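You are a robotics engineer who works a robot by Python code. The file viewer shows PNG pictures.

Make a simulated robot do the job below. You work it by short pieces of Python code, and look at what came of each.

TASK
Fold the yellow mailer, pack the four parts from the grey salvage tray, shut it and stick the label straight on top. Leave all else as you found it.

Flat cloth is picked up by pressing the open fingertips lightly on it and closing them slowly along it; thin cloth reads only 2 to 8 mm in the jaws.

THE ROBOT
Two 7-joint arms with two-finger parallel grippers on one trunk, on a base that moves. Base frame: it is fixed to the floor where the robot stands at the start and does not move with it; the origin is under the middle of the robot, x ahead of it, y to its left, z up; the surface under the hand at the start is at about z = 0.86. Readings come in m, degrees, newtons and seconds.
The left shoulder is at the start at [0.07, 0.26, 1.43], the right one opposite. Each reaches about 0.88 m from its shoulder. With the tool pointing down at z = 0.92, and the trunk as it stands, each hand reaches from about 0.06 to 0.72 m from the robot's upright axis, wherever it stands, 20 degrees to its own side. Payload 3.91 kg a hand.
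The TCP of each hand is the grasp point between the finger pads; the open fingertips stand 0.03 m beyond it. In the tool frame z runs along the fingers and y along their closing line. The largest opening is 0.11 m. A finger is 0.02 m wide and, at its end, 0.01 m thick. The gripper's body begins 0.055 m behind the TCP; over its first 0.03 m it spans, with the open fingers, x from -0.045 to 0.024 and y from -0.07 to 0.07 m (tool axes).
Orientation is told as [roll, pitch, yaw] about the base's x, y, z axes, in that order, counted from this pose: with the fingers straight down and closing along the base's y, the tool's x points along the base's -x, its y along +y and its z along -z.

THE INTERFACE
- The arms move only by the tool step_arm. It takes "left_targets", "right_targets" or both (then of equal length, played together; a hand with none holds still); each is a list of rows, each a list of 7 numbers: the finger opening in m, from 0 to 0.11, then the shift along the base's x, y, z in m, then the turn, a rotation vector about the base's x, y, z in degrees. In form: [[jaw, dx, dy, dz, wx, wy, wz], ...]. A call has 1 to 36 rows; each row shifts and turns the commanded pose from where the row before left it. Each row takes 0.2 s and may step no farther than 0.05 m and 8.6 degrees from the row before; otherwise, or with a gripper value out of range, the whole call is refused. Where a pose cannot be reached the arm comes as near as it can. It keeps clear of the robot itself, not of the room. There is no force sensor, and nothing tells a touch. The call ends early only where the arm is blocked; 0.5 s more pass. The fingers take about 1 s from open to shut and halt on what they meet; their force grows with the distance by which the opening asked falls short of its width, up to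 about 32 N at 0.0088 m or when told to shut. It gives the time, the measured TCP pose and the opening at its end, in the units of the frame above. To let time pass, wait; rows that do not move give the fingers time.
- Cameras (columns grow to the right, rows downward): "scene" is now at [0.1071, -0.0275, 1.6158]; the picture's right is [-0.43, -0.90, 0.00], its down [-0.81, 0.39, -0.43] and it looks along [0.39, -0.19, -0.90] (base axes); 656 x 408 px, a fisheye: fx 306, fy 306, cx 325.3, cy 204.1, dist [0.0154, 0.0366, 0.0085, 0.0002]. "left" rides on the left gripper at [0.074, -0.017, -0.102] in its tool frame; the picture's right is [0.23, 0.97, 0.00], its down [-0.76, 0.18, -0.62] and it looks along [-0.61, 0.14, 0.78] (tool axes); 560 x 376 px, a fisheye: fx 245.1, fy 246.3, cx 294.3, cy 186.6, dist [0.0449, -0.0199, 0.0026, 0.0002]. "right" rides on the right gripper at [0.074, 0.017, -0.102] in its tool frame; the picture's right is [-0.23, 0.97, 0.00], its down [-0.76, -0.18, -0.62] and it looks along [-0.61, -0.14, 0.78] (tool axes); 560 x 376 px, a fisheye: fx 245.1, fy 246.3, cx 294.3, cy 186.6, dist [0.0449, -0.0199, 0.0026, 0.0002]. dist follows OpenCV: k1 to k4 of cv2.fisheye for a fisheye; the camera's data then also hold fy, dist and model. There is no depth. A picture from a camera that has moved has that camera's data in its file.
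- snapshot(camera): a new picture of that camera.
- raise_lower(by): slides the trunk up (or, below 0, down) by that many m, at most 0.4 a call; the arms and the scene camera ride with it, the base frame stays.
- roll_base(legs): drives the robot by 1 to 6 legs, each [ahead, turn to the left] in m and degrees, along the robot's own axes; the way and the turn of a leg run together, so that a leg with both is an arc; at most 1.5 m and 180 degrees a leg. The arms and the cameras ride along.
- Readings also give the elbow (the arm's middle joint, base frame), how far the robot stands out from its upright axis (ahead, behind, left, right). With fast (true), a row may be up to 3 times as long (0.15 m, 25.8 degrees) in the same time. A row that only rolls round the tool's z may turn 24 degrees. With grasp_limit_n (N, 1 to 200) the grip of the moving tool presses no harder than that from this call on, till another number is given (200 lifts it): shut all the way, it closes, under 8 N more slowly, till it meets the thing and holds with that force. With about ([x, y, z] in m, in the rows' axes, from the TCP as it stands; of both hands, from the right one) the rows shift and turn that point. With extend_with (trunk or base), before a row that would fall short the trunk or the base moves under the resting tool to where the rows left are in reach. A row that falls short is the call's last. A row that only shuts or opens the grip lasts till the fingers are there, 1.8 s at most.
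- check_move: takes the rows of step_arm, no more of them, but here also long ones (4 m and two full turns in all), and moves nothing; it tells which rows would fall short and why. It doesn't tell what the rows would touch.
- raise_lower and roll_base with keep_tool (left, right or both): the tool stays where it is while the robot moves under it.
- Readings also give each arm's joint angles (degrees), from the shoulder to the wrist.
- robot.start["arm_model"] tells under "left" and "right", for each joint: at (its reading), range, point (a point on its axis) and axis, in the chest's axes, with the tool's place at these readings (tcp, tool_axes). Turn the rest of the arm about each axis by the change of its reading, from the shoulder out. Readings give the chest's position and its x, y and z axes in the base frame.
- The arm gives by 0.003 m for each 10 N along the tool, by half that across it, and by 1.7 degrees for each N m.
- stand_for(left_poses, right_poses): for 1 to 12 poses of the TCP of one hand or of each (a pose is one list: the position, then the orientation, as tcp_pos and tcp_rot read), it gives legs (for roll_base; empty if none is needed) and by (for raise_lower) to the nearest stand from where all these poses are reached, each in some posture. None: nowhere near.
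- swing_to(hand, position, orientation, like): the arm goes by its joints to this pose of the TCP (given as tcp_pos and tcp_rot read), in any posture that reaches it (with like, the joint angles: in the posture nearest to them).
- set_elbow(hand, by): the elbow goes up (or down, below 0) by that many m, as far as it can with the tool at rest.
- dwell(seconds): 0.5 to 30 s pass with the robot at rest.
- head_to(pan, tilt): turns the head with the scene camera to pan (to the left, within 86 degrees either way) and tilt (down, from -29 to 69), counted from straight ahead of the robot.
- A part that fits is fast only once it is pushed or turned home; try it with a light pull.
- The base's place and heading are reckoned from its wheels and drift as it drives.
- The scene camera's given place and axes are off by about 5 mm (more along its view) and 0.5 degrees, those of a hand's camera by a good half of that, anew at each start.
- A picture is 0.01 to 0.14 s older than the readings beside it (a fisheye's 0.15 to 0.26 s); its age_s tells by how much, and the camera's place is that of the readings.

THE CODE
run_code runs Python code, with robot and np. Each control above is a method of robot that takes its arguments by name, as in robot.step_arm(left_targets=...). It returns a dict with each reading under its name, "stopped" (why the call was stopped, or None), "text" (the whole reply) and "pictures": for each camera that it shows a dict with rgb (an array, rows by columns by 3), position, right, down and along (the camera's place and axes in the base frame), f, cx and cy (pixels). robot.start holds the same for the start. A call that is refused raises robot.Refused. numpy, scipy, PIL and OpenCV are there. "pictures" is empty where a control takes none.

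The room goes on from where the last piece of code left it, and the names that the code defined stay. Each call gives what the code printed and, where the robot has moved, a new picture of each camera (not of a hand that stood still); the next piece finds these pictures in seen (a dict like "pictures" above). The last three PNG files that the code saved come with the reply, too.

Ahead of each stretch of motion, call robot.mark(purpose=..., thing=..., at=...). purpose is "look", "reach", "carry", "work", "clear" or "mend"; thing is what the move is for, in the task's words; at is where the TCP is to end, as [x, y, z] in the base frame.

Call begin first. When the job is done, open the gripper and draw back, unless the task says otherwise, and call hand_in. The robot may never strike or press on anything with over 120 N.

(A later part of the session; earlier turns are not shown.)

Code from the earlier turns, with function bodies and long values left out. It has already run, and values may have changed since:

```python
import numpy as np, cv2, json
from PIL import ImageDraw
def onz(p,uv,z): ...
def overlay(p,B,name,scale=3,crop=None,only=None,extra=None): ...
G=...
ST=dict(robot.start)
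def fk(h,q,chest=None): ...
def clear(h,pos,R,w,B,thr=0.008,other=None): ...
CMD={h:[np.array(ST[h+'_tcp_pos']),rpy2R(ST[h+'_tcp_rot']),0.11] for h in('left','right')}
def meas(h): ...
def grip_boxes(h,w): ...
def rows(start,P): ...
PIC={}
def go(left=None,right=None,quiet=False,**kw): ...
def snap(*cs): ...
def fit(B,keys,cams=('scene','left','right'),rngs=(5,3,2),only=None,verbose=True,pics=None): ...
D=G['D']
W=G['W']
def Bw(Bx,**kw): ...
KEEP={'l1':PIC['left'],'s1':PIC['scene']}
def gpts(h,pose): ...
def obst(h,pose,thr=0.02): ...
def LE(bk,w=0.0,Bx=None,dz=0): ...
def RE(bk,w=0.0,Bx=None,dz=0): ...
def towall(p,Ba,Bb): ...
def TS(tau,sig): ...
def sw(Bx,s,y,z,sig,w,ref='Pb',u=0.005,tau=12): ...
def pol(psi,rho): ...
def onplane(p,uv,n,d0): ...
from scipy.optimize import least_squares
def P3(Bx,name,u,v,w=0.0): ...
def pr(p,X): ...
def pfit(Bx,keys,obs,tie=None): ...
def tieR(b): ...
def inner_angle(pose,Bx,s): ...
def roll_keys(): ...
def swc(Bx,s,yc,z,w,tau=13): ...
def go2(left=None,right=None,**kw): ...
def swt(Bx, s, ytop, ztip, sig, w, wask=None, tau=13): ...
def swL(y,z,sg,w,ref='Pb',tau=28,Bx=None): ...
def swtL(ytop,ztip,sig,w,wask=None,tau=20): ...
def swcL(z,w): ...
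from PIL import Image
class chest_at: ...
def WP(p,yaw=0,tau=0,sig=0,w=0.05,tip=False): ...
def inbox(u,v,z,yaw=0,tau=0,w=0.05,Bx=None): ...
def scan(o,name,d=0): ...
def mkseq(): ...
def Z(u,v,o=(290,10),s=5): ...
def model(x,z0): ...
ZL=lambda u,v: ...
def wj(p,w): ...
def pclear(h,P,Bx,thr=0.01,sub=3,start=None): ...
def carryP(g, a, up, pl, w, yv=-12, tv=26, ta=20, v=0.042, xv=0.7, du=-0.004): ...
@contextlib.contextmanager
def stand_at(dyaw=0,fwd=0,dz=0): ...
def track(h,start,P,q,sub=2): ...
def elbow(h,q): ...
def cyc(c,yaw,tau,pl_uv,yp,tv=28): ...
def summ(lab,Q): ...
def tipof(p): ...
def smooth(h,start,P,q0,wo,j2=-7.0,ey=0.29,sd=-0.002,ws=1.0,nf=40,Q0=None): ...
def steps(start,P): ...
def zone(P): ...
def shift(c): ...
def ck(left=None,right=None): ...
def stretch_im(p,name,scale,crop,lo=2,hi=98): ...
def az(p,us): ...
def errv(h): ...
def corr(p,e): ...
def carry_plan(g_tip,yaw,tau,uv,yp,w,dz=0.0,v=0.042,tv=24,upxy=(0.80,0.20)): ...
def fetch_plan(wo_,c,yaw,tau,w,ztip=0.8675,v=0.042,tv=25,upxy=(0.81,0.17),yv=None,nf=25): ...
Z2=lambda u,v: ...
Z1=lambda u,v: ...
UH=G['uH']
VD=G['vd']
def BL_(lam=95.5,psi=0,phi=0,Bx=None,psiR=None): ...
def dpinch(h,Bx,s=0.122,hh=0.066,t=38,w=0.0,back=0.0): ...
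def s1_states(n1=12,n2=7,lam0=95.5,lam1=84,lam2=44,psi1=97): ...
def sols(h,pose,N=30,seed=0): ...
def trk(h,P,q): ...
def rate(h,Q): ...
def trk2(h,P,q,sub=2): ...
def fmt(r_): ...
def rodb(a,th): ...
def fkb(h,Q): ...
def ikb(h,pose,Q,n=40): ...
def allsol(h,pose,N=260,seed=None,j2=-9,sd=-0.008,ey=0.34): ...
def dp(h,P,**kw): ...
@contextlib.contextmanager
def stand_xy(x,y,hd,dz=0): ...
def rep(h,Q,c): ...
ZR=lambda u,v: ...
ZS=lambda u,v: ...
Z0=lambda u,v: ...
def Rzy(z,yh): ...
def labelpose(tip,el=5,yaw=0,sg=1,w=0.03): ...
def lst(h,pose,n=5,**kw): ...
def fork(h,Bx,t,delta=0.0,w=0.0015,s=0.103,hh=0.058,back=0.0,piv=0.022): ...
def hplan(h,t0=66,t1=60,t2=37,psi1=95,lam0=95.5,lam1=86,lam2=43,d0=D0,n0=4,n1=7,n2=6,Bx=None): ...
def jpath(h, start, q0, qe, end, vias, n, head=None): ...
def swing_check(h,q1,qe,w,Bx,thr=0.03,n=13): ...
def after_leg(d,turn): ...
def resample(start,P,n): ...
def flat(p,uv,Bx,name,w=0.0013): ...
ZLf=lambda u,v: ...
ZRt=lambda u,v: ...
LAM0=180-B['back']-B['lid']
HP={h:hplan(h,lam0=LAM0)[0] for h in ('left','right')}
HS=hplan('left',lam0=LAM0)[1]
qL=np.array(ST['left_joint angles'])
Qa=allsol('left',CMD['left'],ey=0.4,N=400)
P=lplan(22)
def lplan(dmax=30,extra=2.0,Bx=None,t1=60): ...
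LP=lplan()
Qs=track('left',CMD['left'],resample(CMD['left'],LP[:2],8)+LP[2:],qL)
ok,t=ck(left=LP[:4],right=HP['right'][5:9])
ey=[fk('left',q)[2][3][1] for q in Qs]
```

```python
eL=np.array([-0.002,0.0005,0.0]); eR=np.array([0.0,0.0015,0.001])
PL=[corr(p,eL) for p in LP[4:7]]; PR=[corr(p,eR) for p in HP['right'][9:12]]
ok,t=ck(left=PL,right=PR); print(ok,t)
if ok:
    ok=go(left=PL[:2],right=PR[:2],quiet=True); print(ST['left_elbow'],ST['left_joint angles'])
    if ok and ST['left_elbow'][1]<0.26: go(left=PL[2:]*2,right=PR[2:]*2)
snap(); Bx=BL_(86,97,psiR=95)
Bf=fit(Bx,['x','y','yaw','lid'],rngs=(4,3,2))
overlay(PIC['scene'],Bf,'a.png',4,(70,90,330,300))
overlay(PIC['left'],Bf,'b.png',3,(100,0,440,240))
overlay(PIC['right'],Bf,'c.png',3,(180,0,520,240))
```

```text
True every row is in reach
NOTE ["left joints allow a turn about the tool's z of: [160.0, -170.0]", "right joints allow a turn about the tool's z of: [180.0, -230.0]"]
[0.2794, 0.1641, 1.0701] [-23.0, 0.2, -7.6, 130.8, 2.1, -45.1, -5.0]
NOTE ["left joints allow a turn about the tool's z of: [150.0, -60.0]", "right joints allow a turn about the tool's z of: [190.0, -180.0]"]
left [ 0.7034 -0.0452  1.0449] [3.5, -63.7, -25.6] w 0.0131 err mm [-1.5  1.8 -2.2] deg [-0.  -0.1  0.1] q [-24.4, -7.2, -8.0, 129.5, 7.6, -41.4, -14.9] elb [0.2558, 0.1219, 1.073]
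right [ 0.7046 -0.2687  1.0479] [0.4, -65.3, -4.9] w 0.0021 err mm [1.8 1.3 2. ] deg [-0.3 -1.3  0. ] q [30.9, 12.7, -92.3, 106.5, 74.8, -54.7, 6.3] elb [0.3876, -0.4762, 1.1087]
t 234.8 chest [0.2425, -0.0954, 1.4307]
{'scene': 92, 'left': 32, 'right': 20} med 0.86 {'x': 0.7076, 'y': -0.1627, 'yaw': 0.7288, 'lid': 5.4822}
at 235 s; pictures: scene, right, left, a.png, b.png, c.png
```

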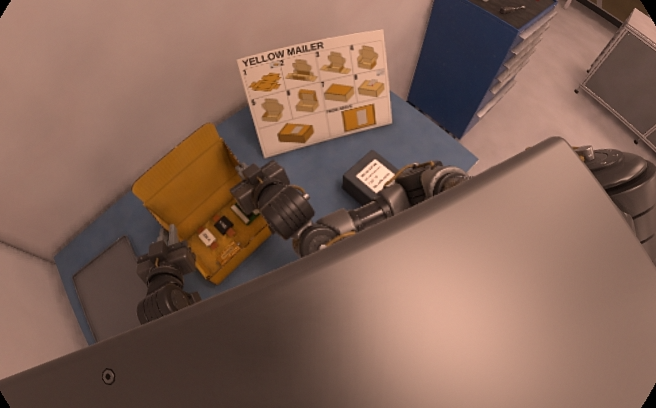

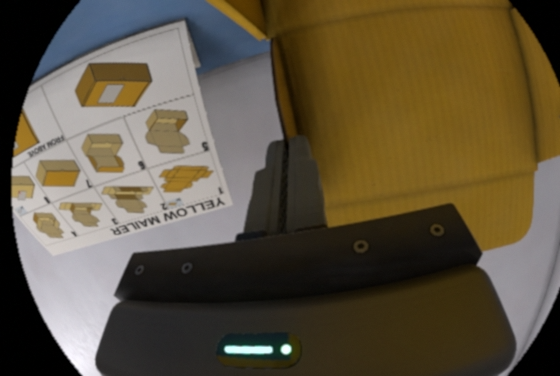

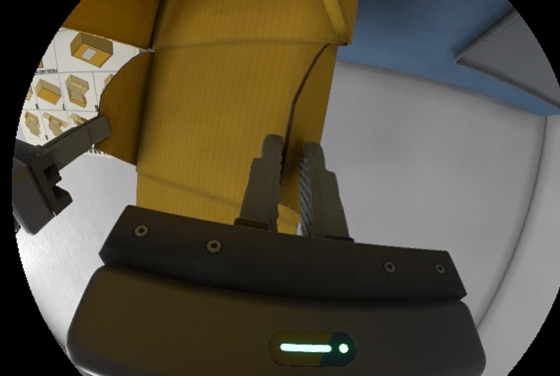

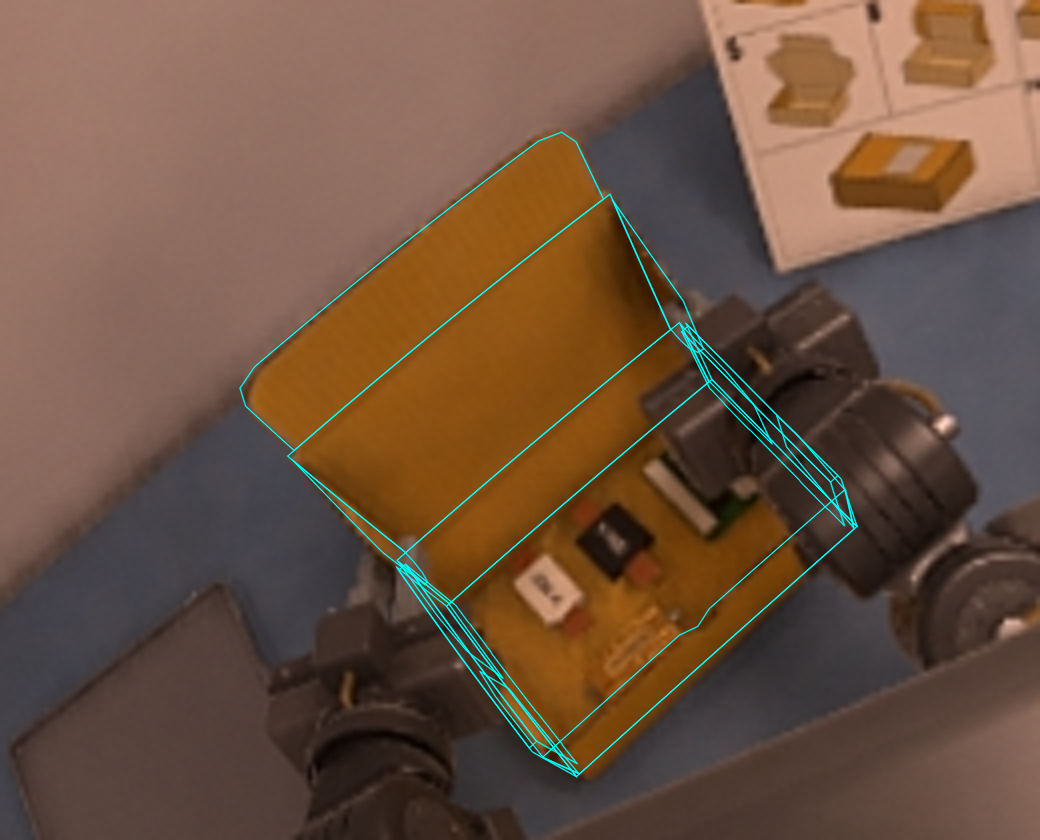

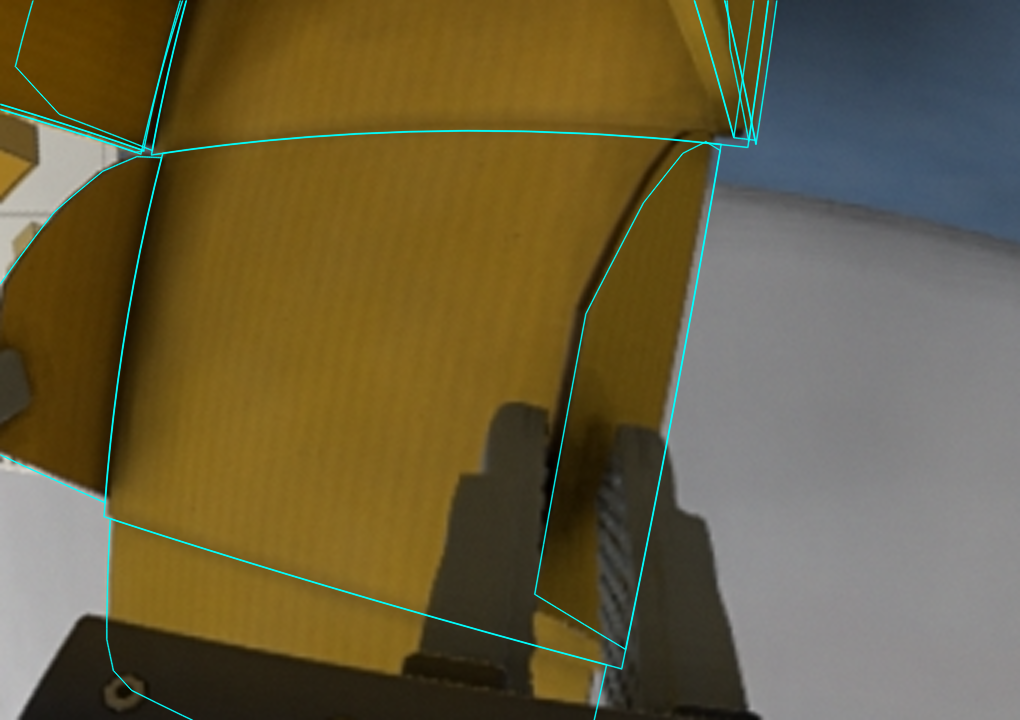

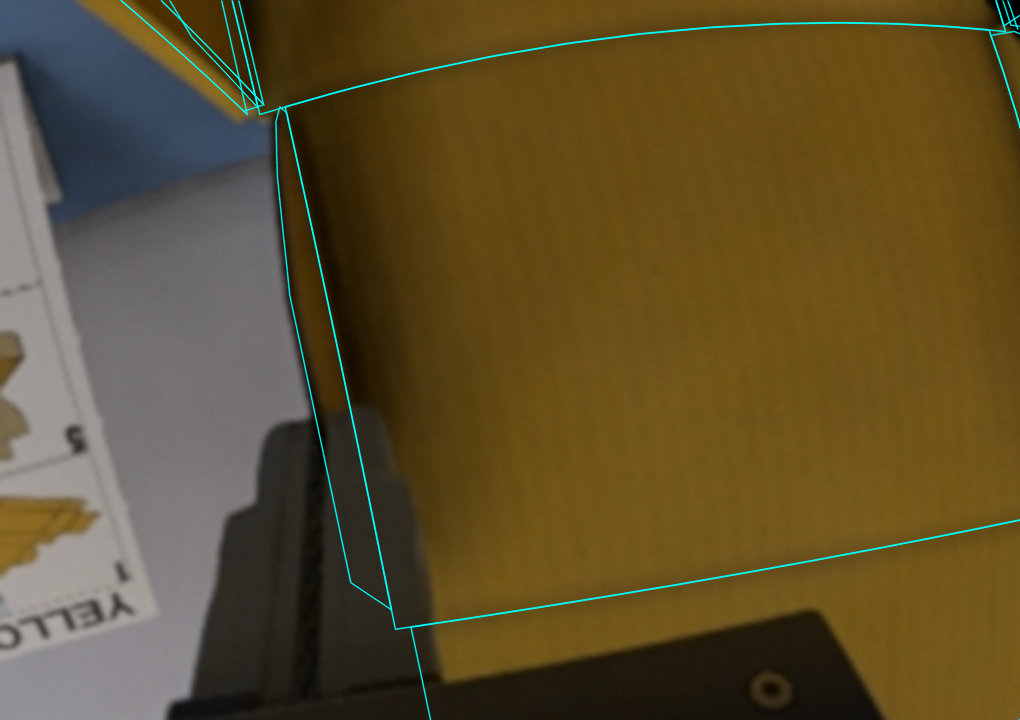

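```python
Bx=BL_(86,98,psiR=95)
Bb=fit(Bx,['x','y','yaw'],rngs=(4,3,2),only=['base','front','outL','outR','topL','topR'])
Bl=fit(Bb,['lid','back','tuck','dustL'],rngs=(5,3,2),only=['lid','tuck','dustL','dustR'])
overlay(PIC['scene'],Bl,'a.png',6,(120,110,300,300))
overlay(PIC['left'],Bl,'b.png',3,(60,0,400,240))
overlay(PIC['right'],Bl,'c.png',3,(180,0,560,260))
for h in ('left','right'):
    m=meas(h); X=m[0]+m[1][:,2]*0.022
    nm='dustL' if h=='left' else 'dustR'; o=P3(Bl,nm,0,0,0); E=np.array([P3(Bl,nm,*e)-o for e in np.eye(3)])
    f=E@(X-o); print(h,'pivot s,h,w',(f[0]-UH).round(4),(abs(f[1])-VD).round(4),f[2].round(4))
```

```text
{'scene': 2, 'left': 0, 'right': 0} med 0.0 {'x': 0.7026, 'y': -0.1611, 'yaw': 2.6457}
{'scene': 59, 'left': 19, 'right': 10} med 0.48 {'lid': 14.3086, 'back': 81.5528, 'tuck': -8.7617, 'dustL': 99.6921}
left pivot s,h,w 0.1037 0.0572 -0.0031
right pivot s,h,w 0.1079 0.0639 -0.0015
at 235 s; pictures: a.png, b.png, c.png
```

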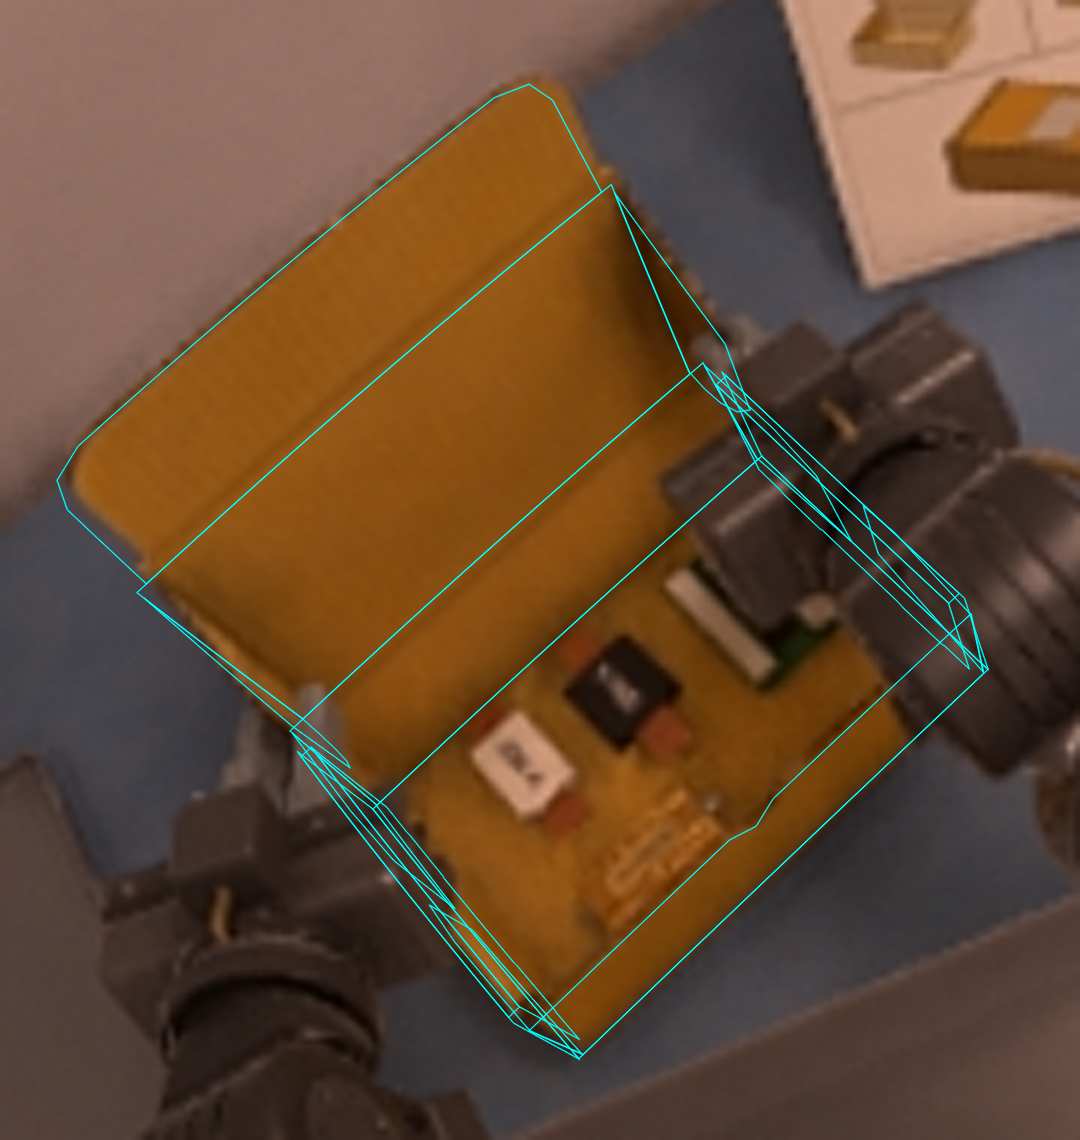

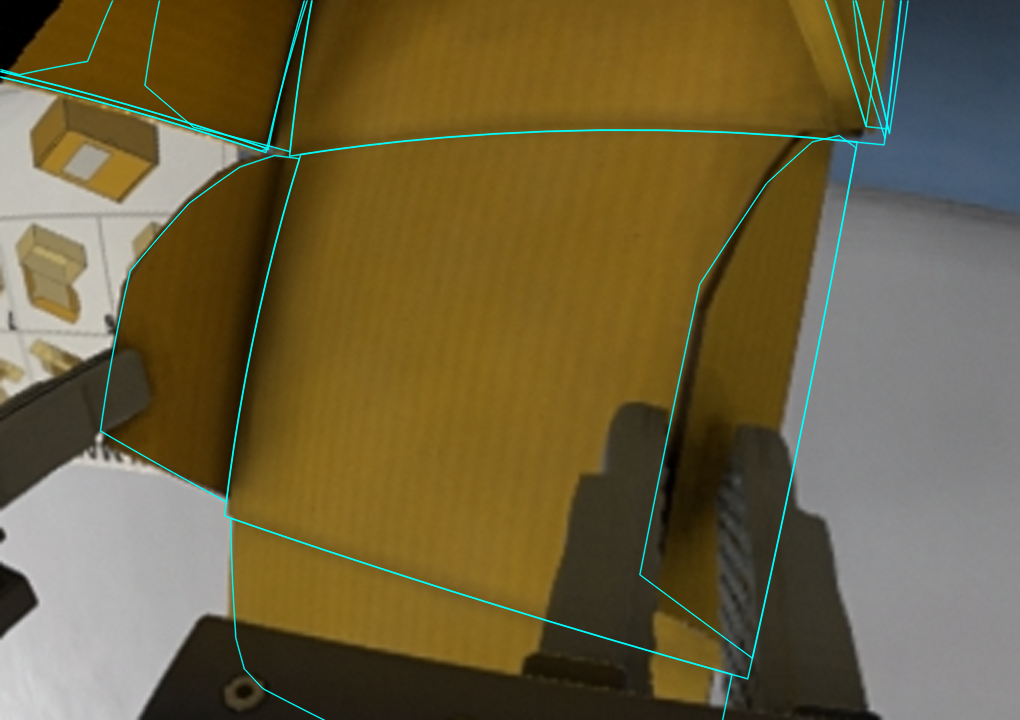

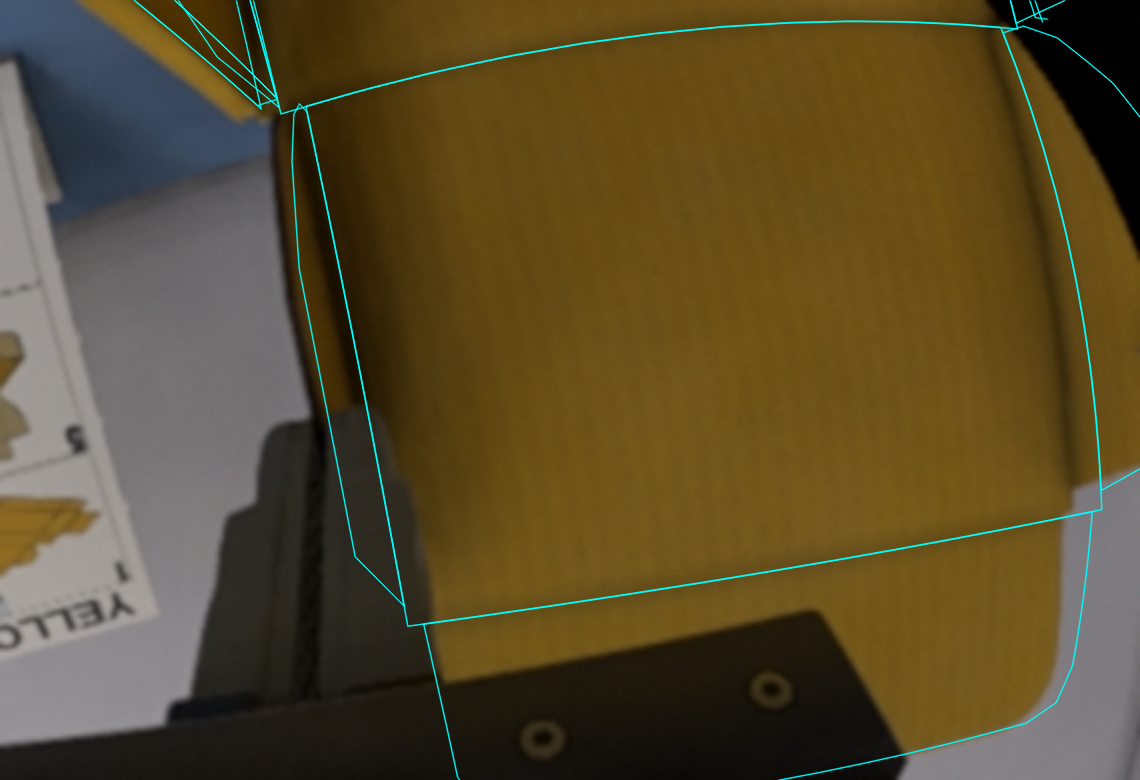

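```python
def ptfit(Bx,keys,obs,lines=(),verbose=True):
    # obs: (pic,panel,(u,v,w),px) ; lines: (pic,panel,a,b,px)
    def res(x):
        Bt=Bw(Bx,**dict(zip(keys,x))); o=[]
        for p,nm,c,px in obs: o+=list(np.ravel(pr(p,P3(Bt,nm,*c)))-np.array(px))
        for p,nm,a,b,px in lines:
            A_,B_=P3(Bt,nm,*a),P3(Bt,nm,*b); U_=np.array([np.ravel(pr(p,A_+(B_-A_)*t)) for t in np.linspace(-0.1,1.1,13)])
            d=np.linalg.norm(U_-px,axis=1); i=min(max(d.argmin(),1),11); t_=U_[i+1]-U_[i-1]; t_/=np.linalg.norm(t_); v=np.array(px)-U_[i]; o.append(t_[0]*v[1]-t_[1]*v[0])
        return np.array(o)
    s=least_squares(res,[Bx.get(k,0.0) for k in keys],x_scale=[0.002 if k in 'xyz' else 1.0 for k in keys],loss='soft_l1')
    if verbose: print({k:round(float(v),4) for k,v in zip(keys,s.x)},s.fun.round(1))
    return Bw(Bx,**dict(zip(keys,s.x)))
UL=G['uL']; VO=G['vo']
S_,L_,R_=PIC['scene'],PIC['left'],PIC['right']
zs=lambda u,v: Z(u,v,(120,110),6); zl=lambda u,v: Z(u,v,(60,0),3); zr_=lambda u,v: Z(u,v,(180,0),3)
obs=[(S_,'base',(-D-0.001,W+0.001,0),zs(582,1047)),(S_,'lid',(UL,VD,0),zs(145,565)),(S_,'lid',(UL,-VD,0),zs(607,170)),
     (L_,'lid',(UH+0.002,VD+0.001,0),zl(833,140)),(L_,'outL',(0.079,VO,-0.001),zl(866,130)),(L_,'lid',(UH+0.002,-VD,0),zl(282,155)),(L_,'lid',(UL-0.006,-VD,0.001),zl(226,497)),(L_,'dustL',(UH+0.124,VD+0.0672,0),zl(653,610)),(L_,'dustL',(UH+0.068,VD+0.0672,0),zl(702,312)),
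     (R_,'outR',(0.079,-VO,-0.001),zr_(240,121)),(R_,'lid',(UH+0.002,-VD-0.001,0),zr_(274,118)),(R_,'lid',(UL,VD,0),zr_(1072,510))]
lines=[(S_,'base',(-D-0.001,-W,0),(-D-0.001,W,0),zs(900,742)),(S_,'tuck',(G['uT'],-0.09,0),(G['uT'],0.09,0),zs(300,245))]
Bm=ptfit(BL_(86,98,psiR=95),['x','y','yaw','lid','dustL','tuck'],obs,lines)
Bm2=ptfit(Bm,['x','y','yaw','lid','back','dustL','tuck'],obs,lines)
for Bt in (Bm,Bm2):
  for h in ('left','right'):
    m=meas(h); X=m[0]+m[1][:,2]*0.022
    nm='dustL' if h=='left' else 'dustR'; o=P3(Bt,nm,0,0,0); E=np.array([P3(Bt,nm,*e)-o for e in np.eye(3)])
    f=E@(X-o); print(h,'pivot s,h,w',(f[0]-UH).round(4),(abs(f[1])-VD).round(4),f[2].round(4))
overlay(PIC['scene'],Bm,'a.png',6,(120,110,300,300))
```

```text
{'x': 0.7053, 'y': -0.1685, 'yaw': 2.8771, 'lid': 4.4737, 'dustL': 91.211, 'tuck': -0.2368} [ 1.2 -0.1 -0.5  0.2  1.2 -1.6 -0.5  0.3  0.3  0.7 -0.3  1.5  0.5  1.3 -0.4 -1.2  0.5  1.3 -1.2 -0.5  0.9  0.1  1.   1.   0.7 -0. ]
{'x': 0.7062, 'y': -0.1684, 'yaw': 2.8762, 'lid': 3.3836, 'back': 88.0003, 'dustL': 91.1208, 'tuck': -0.241} [ 0.9 -0.3 -0.5  0.2  1.2 -1.6 -0.6  0.2  0.5  1.2 -0.6  1.4  0.4  1.4 -0.4 -0.8  0.4  1.5 -0.8 -0.3  0.8 -0.   1.1  1.1  0.4  0. ]
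left pivot s,h,w 0.0981 0.0592 -0.0021
right pivot s,h,w 0.1019 0.068 0.0057
left pivot s,h,w 0.098 0.0589 -0.002
right pivot s,h,w 0.1017 0.0677 0.0057
at 235 s; pictures: a.png
```

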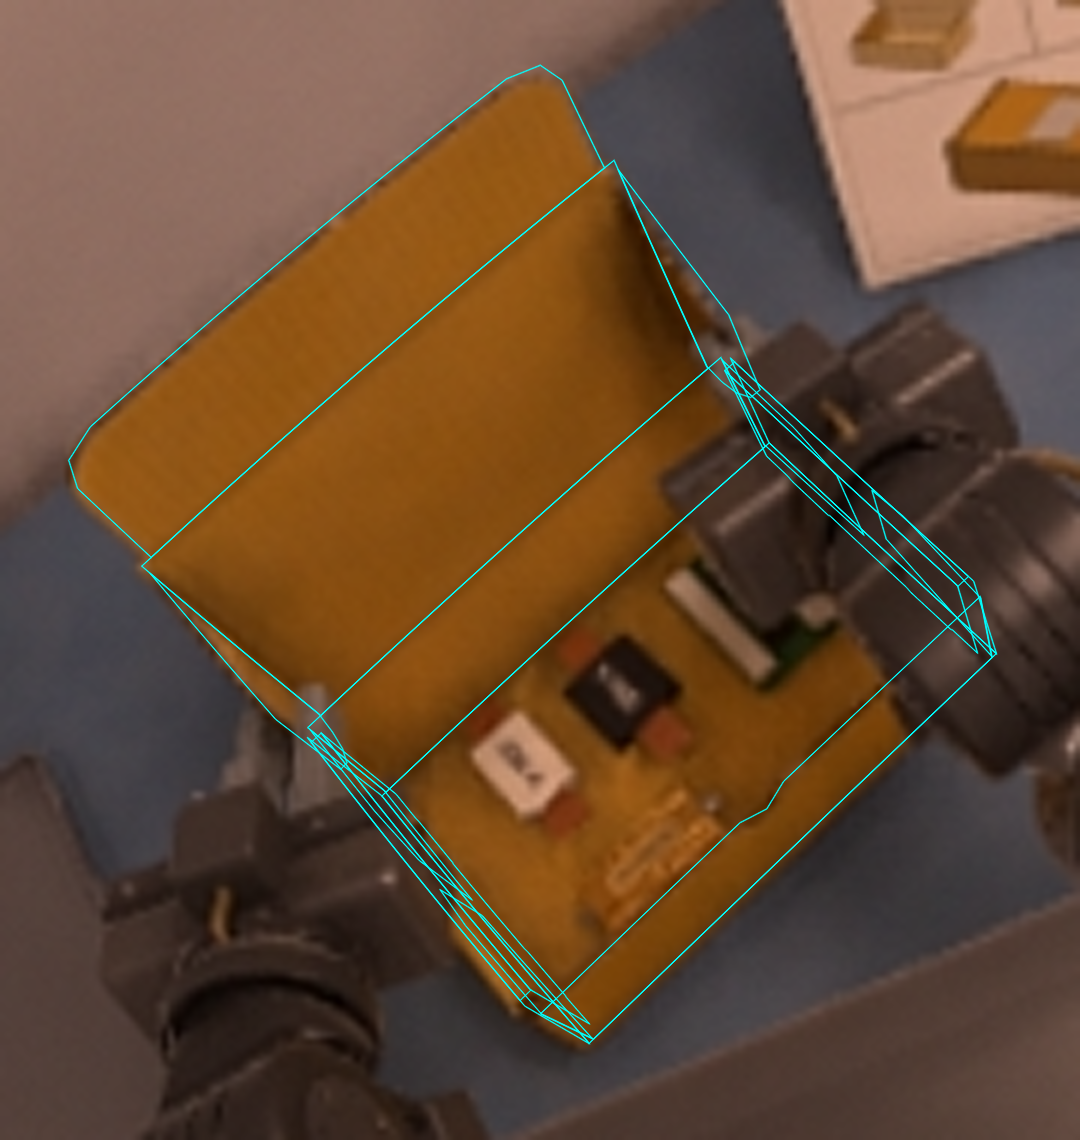

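```python
def inpanel(Bt,nm,X):
    o=P3(Bt,nm,0,0,0); E=np.array([P3(Bt,nm,*e)-o for e in np.eye(3)]); return E@(X-o)
import scipy.ndimage as ndi
def track_pts(p0,p1,pts,r=9):
    a=cv2.cvtColor(p0['rgb'],cv2.COLOR_RGB2GRAY); b=cv2.cvtColor(p1['rgb'],cv2.COLOR_RGB2GRAY)
    n,stt,err=cv2.calcOpticalFlowPyrLK(a,b,np.float32(pts).reshape(-1,1,2),None,winSize=(2*r+1,2*r+1),maxLevel=1)
    return n.reshape(-1,2)
pts=[(206,239),(223,226.6),(238,214),(226,255),(125,236),(262,156),(370,170)]
n=track_pts(KEEP['pk_scene'],PIC['scene'],pts,7)
for a,b,z in zip(pts,n,[0.878,0.876,0.873,0.878,0.874,0.86,0.936]):
    print(onz(KEEP['pk_scene'],a,z).round(4),((onz(PIC['scene'],b,z)-onz(KEEP['pk_scene'],a,z))*1000).round(1))
```

```text
[ 0.7298 -0.0991  0.878 ] [ 0.2 -4.1  0. ]
[ 0.7259 -0.156   0.876 ] [ 2.6 -4.4  0. ]
[ 0.7274 -0.2094  0.873 ] [-248.5    0.3   -0. ]
[ 0.6562 -0.1143  0.878 ] [ 1.  -6.2  0. ]
[0.9196 0.0941 0.874 ] [-171.  -160.7    0. ]
[ 0.8362 -0.3791  0.86  ] [-1.4  3.5  0. ]
[ 0.5508 -0.5319  0.936 ] [ 2.4 -1.1  0. ]
at 235 s; pictures: none, as the robot has not moved
```

```python
Bm=Bw(Bm,x=0.7053,y=-0.1665,yaw=2.2,back=87)
Bm=ptfit(Bm,['lid','dustL'],obs,lines); Bm['dustR']=98
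def drawg(p,name,scale,crop,hands,Bt=None,only=None):
    im=Image.fromarray(p['rgb']).crop(crop); im=im.resize((int(im.width*scale),int(im.height*scale)),Image.BICUBIC)
    if Bt is not None:
        overlay(p,Bt,name,scale,crop,only=only); im=Image.open(name).convert('RGB')
    d=ImageDraw.Draw(im)
    for h in hands:
        m=meas(h)
        for k,b in grip_boxes(h,m[2]).items():
            if k[:3] not in ('tip',): continue
            C=[m[0]+m[1]@np.array([b[0][i],b[1][j],b[2][l]]) for i in (0,1) for j in (0,1) for l in (0,1)]
            U_=[(np.ravel(pr(p,c))+0.5-np.array(crop[:2]))*scale for c in C]
            for i in range(8):
                for bit in (1,2,4):
                    if not i&bit: d.line([tuple(U_[i]),tuple(U_[i|bit])],fill=(255,0,0))
    im.save(name)
drawg(PIC['left'],'a.png',8,(70,40,190,190),['right'],Bm,['lid','dustR'])
drawg(PIC['right'],'b.png',8,(440,60,560,200),['left'],Bm,['lid','dustL'])
for h,nm in (('left','dustL'),('right','dustR')):
    m=meas(h); f=inpanel(Bm,nm,m[0]+m[1][:,2]*0.022); print(h,(f[0]-UH).round(4),(abs(f[1])-VD).round(4),f[2].round(4))
```

```text
{'lid': 4.4947, 'dustL': 93.2431} [-0.   0.3 -1.2  0.1  1.1 -1.   0.9  1.1  1.8  1.6 -0.5  1.1  0.2  1.6 -0.2 -1.9  0.4  1.6 -0.6 -1.4  1.6 -0.7  0.8  0.5  1.  -0. ]
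left 0.0982 0.0606 -0.0026
right 0.1019 0.0668 0.0004
at 235 s; pictures: a.png, b.png
```

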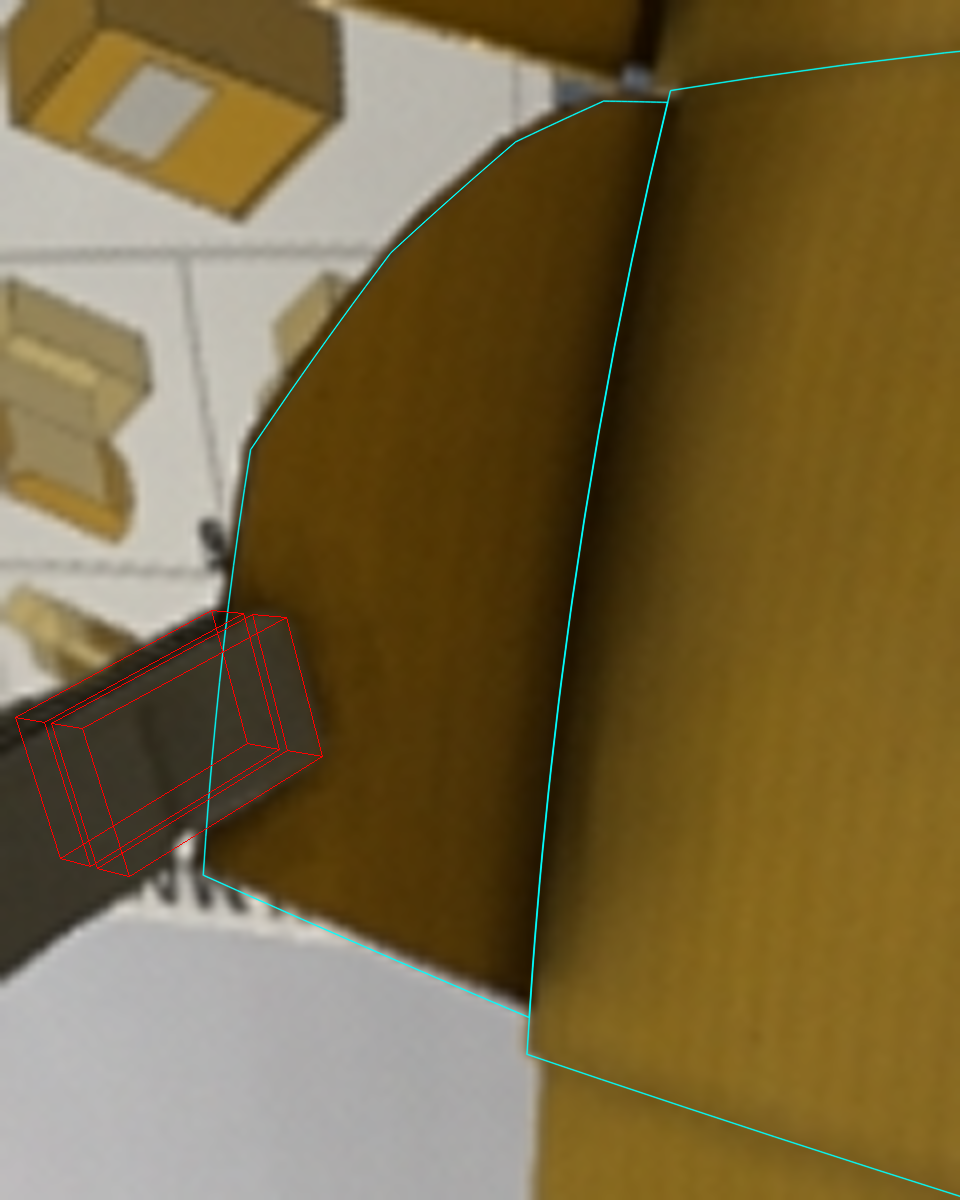

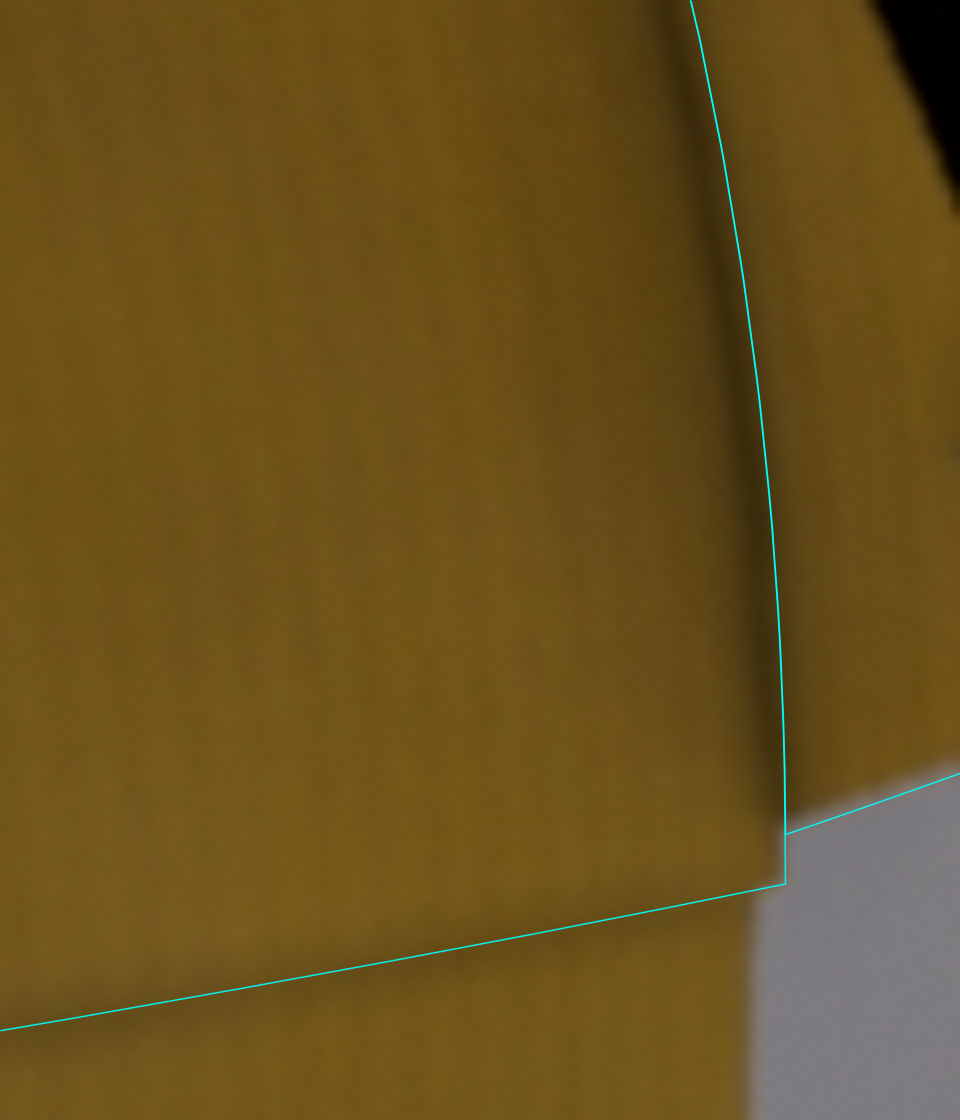

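```python
B=Bw(Bm,dustL=0,dustR=0,tuck=0.0); LAM1=180-B['back']-B['lid']; print(LAM1)
mR=meas('right'); fR=inpanel(Bm,'dustR',mR[0]+mR[1][:,2]*0.0255); sR_,hR_=fR[0]-UH,-fR[1]-VD; print(sR_,hR_,fR[2])
o=P3(Bm,'dustR',0,0,0); E=np.array([P3(Bm,'dustR',*e)-o for e in np.eye(3)]); zz=E@mR[1][:,2]; t1R=np.degrees(np.arctan2(zz[1],-zz[0])); print('t now',t1R,'out of plane',np.degrees(np.arcsin(zz[2])))
n=7; LAM2=44; CL=[];CR=[];CS=[]
eR=errv('right')*np.array([0.5,1,0.5]); eL=errv('left')*np.array([0.5,0.7,0.5])
for i in range(1,n+1):
    f=i/n; lam=LAM1+(LAM2-LAM1)*f; Bt=BL_(lam,98,psiR=97.5); CS.append(Bt)
    CR.append(corr(fork('right',Bt,t1R+(34-t1R)*f,-1.0,0.0,s=sR_,hh=hR_,piv=0.0255),eR))
    CL.append(corr(fork('left',Bt,61+(34-61)*f,-31,0.0125,s=0.099,hh=0.060),eL))
for i in (0,3,5,6):
    print(i,[x for x in clear('left',*CL[i],CS[i],0.03,other=('right',*CR[i])) if x[1][:4]!='dust'],[x for x in clear('right',*CR[i],CS[i],0.03) if x[1][:4]!='dust'])
print(np.round(np.array(rows(CMD['left'],CL)),4)); print(np.round(np.array(rows(CMD['right'],CR)),4))
Qs=track('left',CMD['left'],CL,np.array(ST['left_joint angles'])); print(Qs.round())
Qs=track('right',CMD['right'],CR,np.array(ST['right_joint angles'])); print(Qs.round())
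print(ck(left=CL,right=CR))
```

```text
88.50528596599132
0.10034021523997994 0.06367759937788722 0.0005145781042221017
t now 63.810674916875854 out of plane 1.128261318936747
0 [] []
3 [] []
5 [] [('tip-', 'outR', 26.2), ('tip+', 'topR', 27.8), ('tip-', 'topR', 24.6), ('tip+', 'inR', 27.8), ('tip-', 'inR', 24.7), ('tip-', 'feR', 29.8)]
6 [('fin-', 'front', 23.8), ('body', 'front', 27.5), ('tip+', 'outL', 20.5), ('fin+', 'outL', 25.1), ('tip-', 'outL', 26.9), ('fin-', 'outL', 27.0), ('tip+', 'topL', 18.8), ('fin+', 'topL', 24.5), ('tip-', 'topL', 22.8), ('fin-', 'topL', 23.7), ('tip+', 'inL', 18.8), ('fin+', 'inL', 24.5), ('tip-', 'inL', 22.8), ('fin-', 'inL', 23.7), ('tip+', 'feL', 24.2), ('fin+', 'feL', 27.2), ('tip-', 'feL', 27.1), ('fin-', 'feL', 27.6), ('body', 'feL', 28.6), ('cam', 'TABLE', 25.1)] [('fin+', 'front', 23.2), ('tip-', 'front', 29.1), ('fin-', 'front', 22.0), ('tip+', 'outR', 22.0), ('fin+', 'outR', 27.4), ('tip-', 'outR', 15.2), ('fin-', 'outR', 18.8), ('tip+', 'topR', 17.4), ('fin+', 'topR', 23.3), ('tip-', 'topR', 12.3), ('fin-', 'topR', 17.4), ('tip+', 'inR', 17.4), ('fin+', 'inR', 23.3), ('tip-', 'inR', 12.3), ('fin-', 'inR', 17.4), ('tip+', 'feR', 24.7), ('fin+', 'feR', 28.3), ('tip-', 'feR', 18.3), ('fin-', 'feR', 20.8), ('cam', 'TABLE', 24.1)]
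[[ 0.0125 -0.0101 -0.0081 -0.0079  1.1379 -1.1969  1.9073]
 [ 0.0125 -0.01   -0.0007 -0.0093  1.5858 -2.7482  0.2884]
 [ 0.0125 -0.009  -0.0007 -0.0103  1.5448 -2.7497  0.4504]
 [ 0.0125 -0.0078 -0.0007 -0.0113  1.4862 -2.752   0.6069]
 [ 0.0125 -0.0066 -0.0007 -0.0121  1.4105 -2.7549  0.7559]
 [ 0.0125 -0.0053 -0.0006 -0.0127  1.3189 -2.7584  0.8956]
 [ 0.0125 -0.0039 -0.0006 -0.0132  1.2123 -2.7625  1.0243]]
[[ 0.     -0.0101 -0.0017 -0.0078  0.277  -3.4011  0.3041]
 [ 0.     -0.0099 -0.0005 -0.0099  0.5544 -2.1068  0.0922]
 [ 0.     -0.0088 -0.0005 -0.0109  0.5413 -2.1073  0.1441]
 [ 0.     -0.0076 -0.0004 -0.0118  0.5225 -2.1081  0.1941]
 [ 0.     -0.0064 -0.0004 -0.0125  0.4983 -2.109   0.2418]
 [ 0.     -0.005  -0.0004 -0.0132  0.469  -2.1101  0.2865]
 [ 0.     -0.0036 -0.0003 -0.0136  0.4349 -2.1114  0.3276]]
[[-25.  -7. -15. 128.  18. -37. -21.]
 [-26.  -4. -19. 126.  24. -31. -23.]
 [-27.  -2. -23. 123.  28. -24. -24.]
 [-28.  -1. -25. 120.  30. -18. -24.]
 [-28.  -0. -27. 116.  33. -11. -25.]
 [-28.   0. -29. 112.  35.  -5. -24.]
 [-27.   0. -30. 108.  37.   1. -24.]]
[[ 24.  14. -86. 107.  68. -48.   6.]
 [ 19.  15. -82. 107.  65. -42.   7.]
 [ 16.  15. -80. 105.  62. -36.   9.]
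 [ 14.  16. -80. 103.  60. -31.  12.]
 [ 12.  16. -80. 101.  59. -26.  15.]
 [ 11.  17. -81.  97.  59. -21.  18.]
 [ 11.  16. -81.  93.  59. -16.  21.]]
(True, 'every row is in reach')
at 235 s; pictures: scene
```

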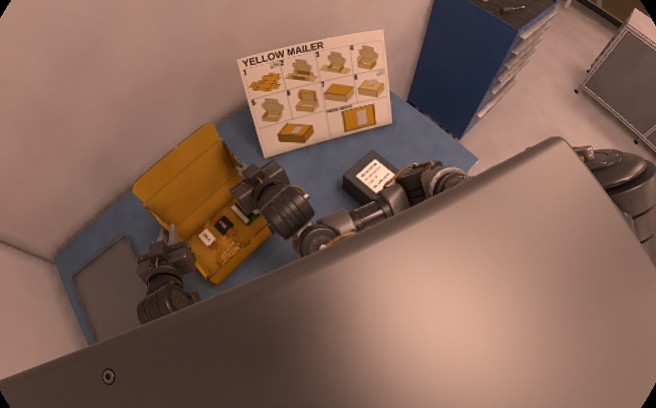

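```python
robot.mark(purpose='work',thing="lower the mailer's lid with the dust flaps in",at=[float(x) for x in CR[-1][0]])
go(right=[wj(CMD['right'],0.0)],grasp_limit_n=7,quiet=True); print(ST['right_gripper_width'])
ok=go(left=CL[:1],right=CR[:1],quiet=True); print(ST['left_elbow'])
if ok: go(left=CL[1:4]+[CL[3]],right=CR[1:4]+[CR[3]])
snap()
overlay(PIC['scene'],CS[3],'a.png',6,(120,110,300,300))
overlay(PIC['left'],CS[3],'b.png',3,(60,0,420,240))
overlay(PIC['right'],CS[3],'c.png',3,(180,0,560,260))
```

```text
NOTE ["right joints allow a turn about the tool's z of: [190.0, -180.0]"]
0.0027
NOTE ["left joints allow a turn about the tool's z of: [150.0, -40.0]", "right joints allow a turn about the tool's z of: [190.0, -180.0]"]
[0.2506, 0.1227, 1.0814]
NOTE ["left joints allow a turn about the tool's z of: [150.0, 0.0]", "right joints allow a turn about the tool's z of: [180.0, -190.0]"]
left [ 0.6651 -0.0557  1.0095] [28.5, -68.8, -45.1] w 0.0139 err mm [-3.   1.5  1.3] deg [-0.4 -0.4  0.2] q [-30.9, -7.6, -16.9, 120.8, 19.5, -16.5, -26.2] elb [0.2184, 0.1281, 1.0982]
right [ 0.6657 -0.27    1.007 ] [10.1, -73.7, -13.4] w 0.0029 err mm [-0.6  3.1  1.3] deg [-0.1 -0.4 -0.1] q [19.9, 16.3, -89.8, 102.4, 68.3, -33.8, 14.0] elb [0.3225, -0.477, 1.0784]
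t 237.3 chest [0.2418, -0.096, 1.4292]
at 237 s; pictures: scene, right, left, a.png, b.png, c.png
```

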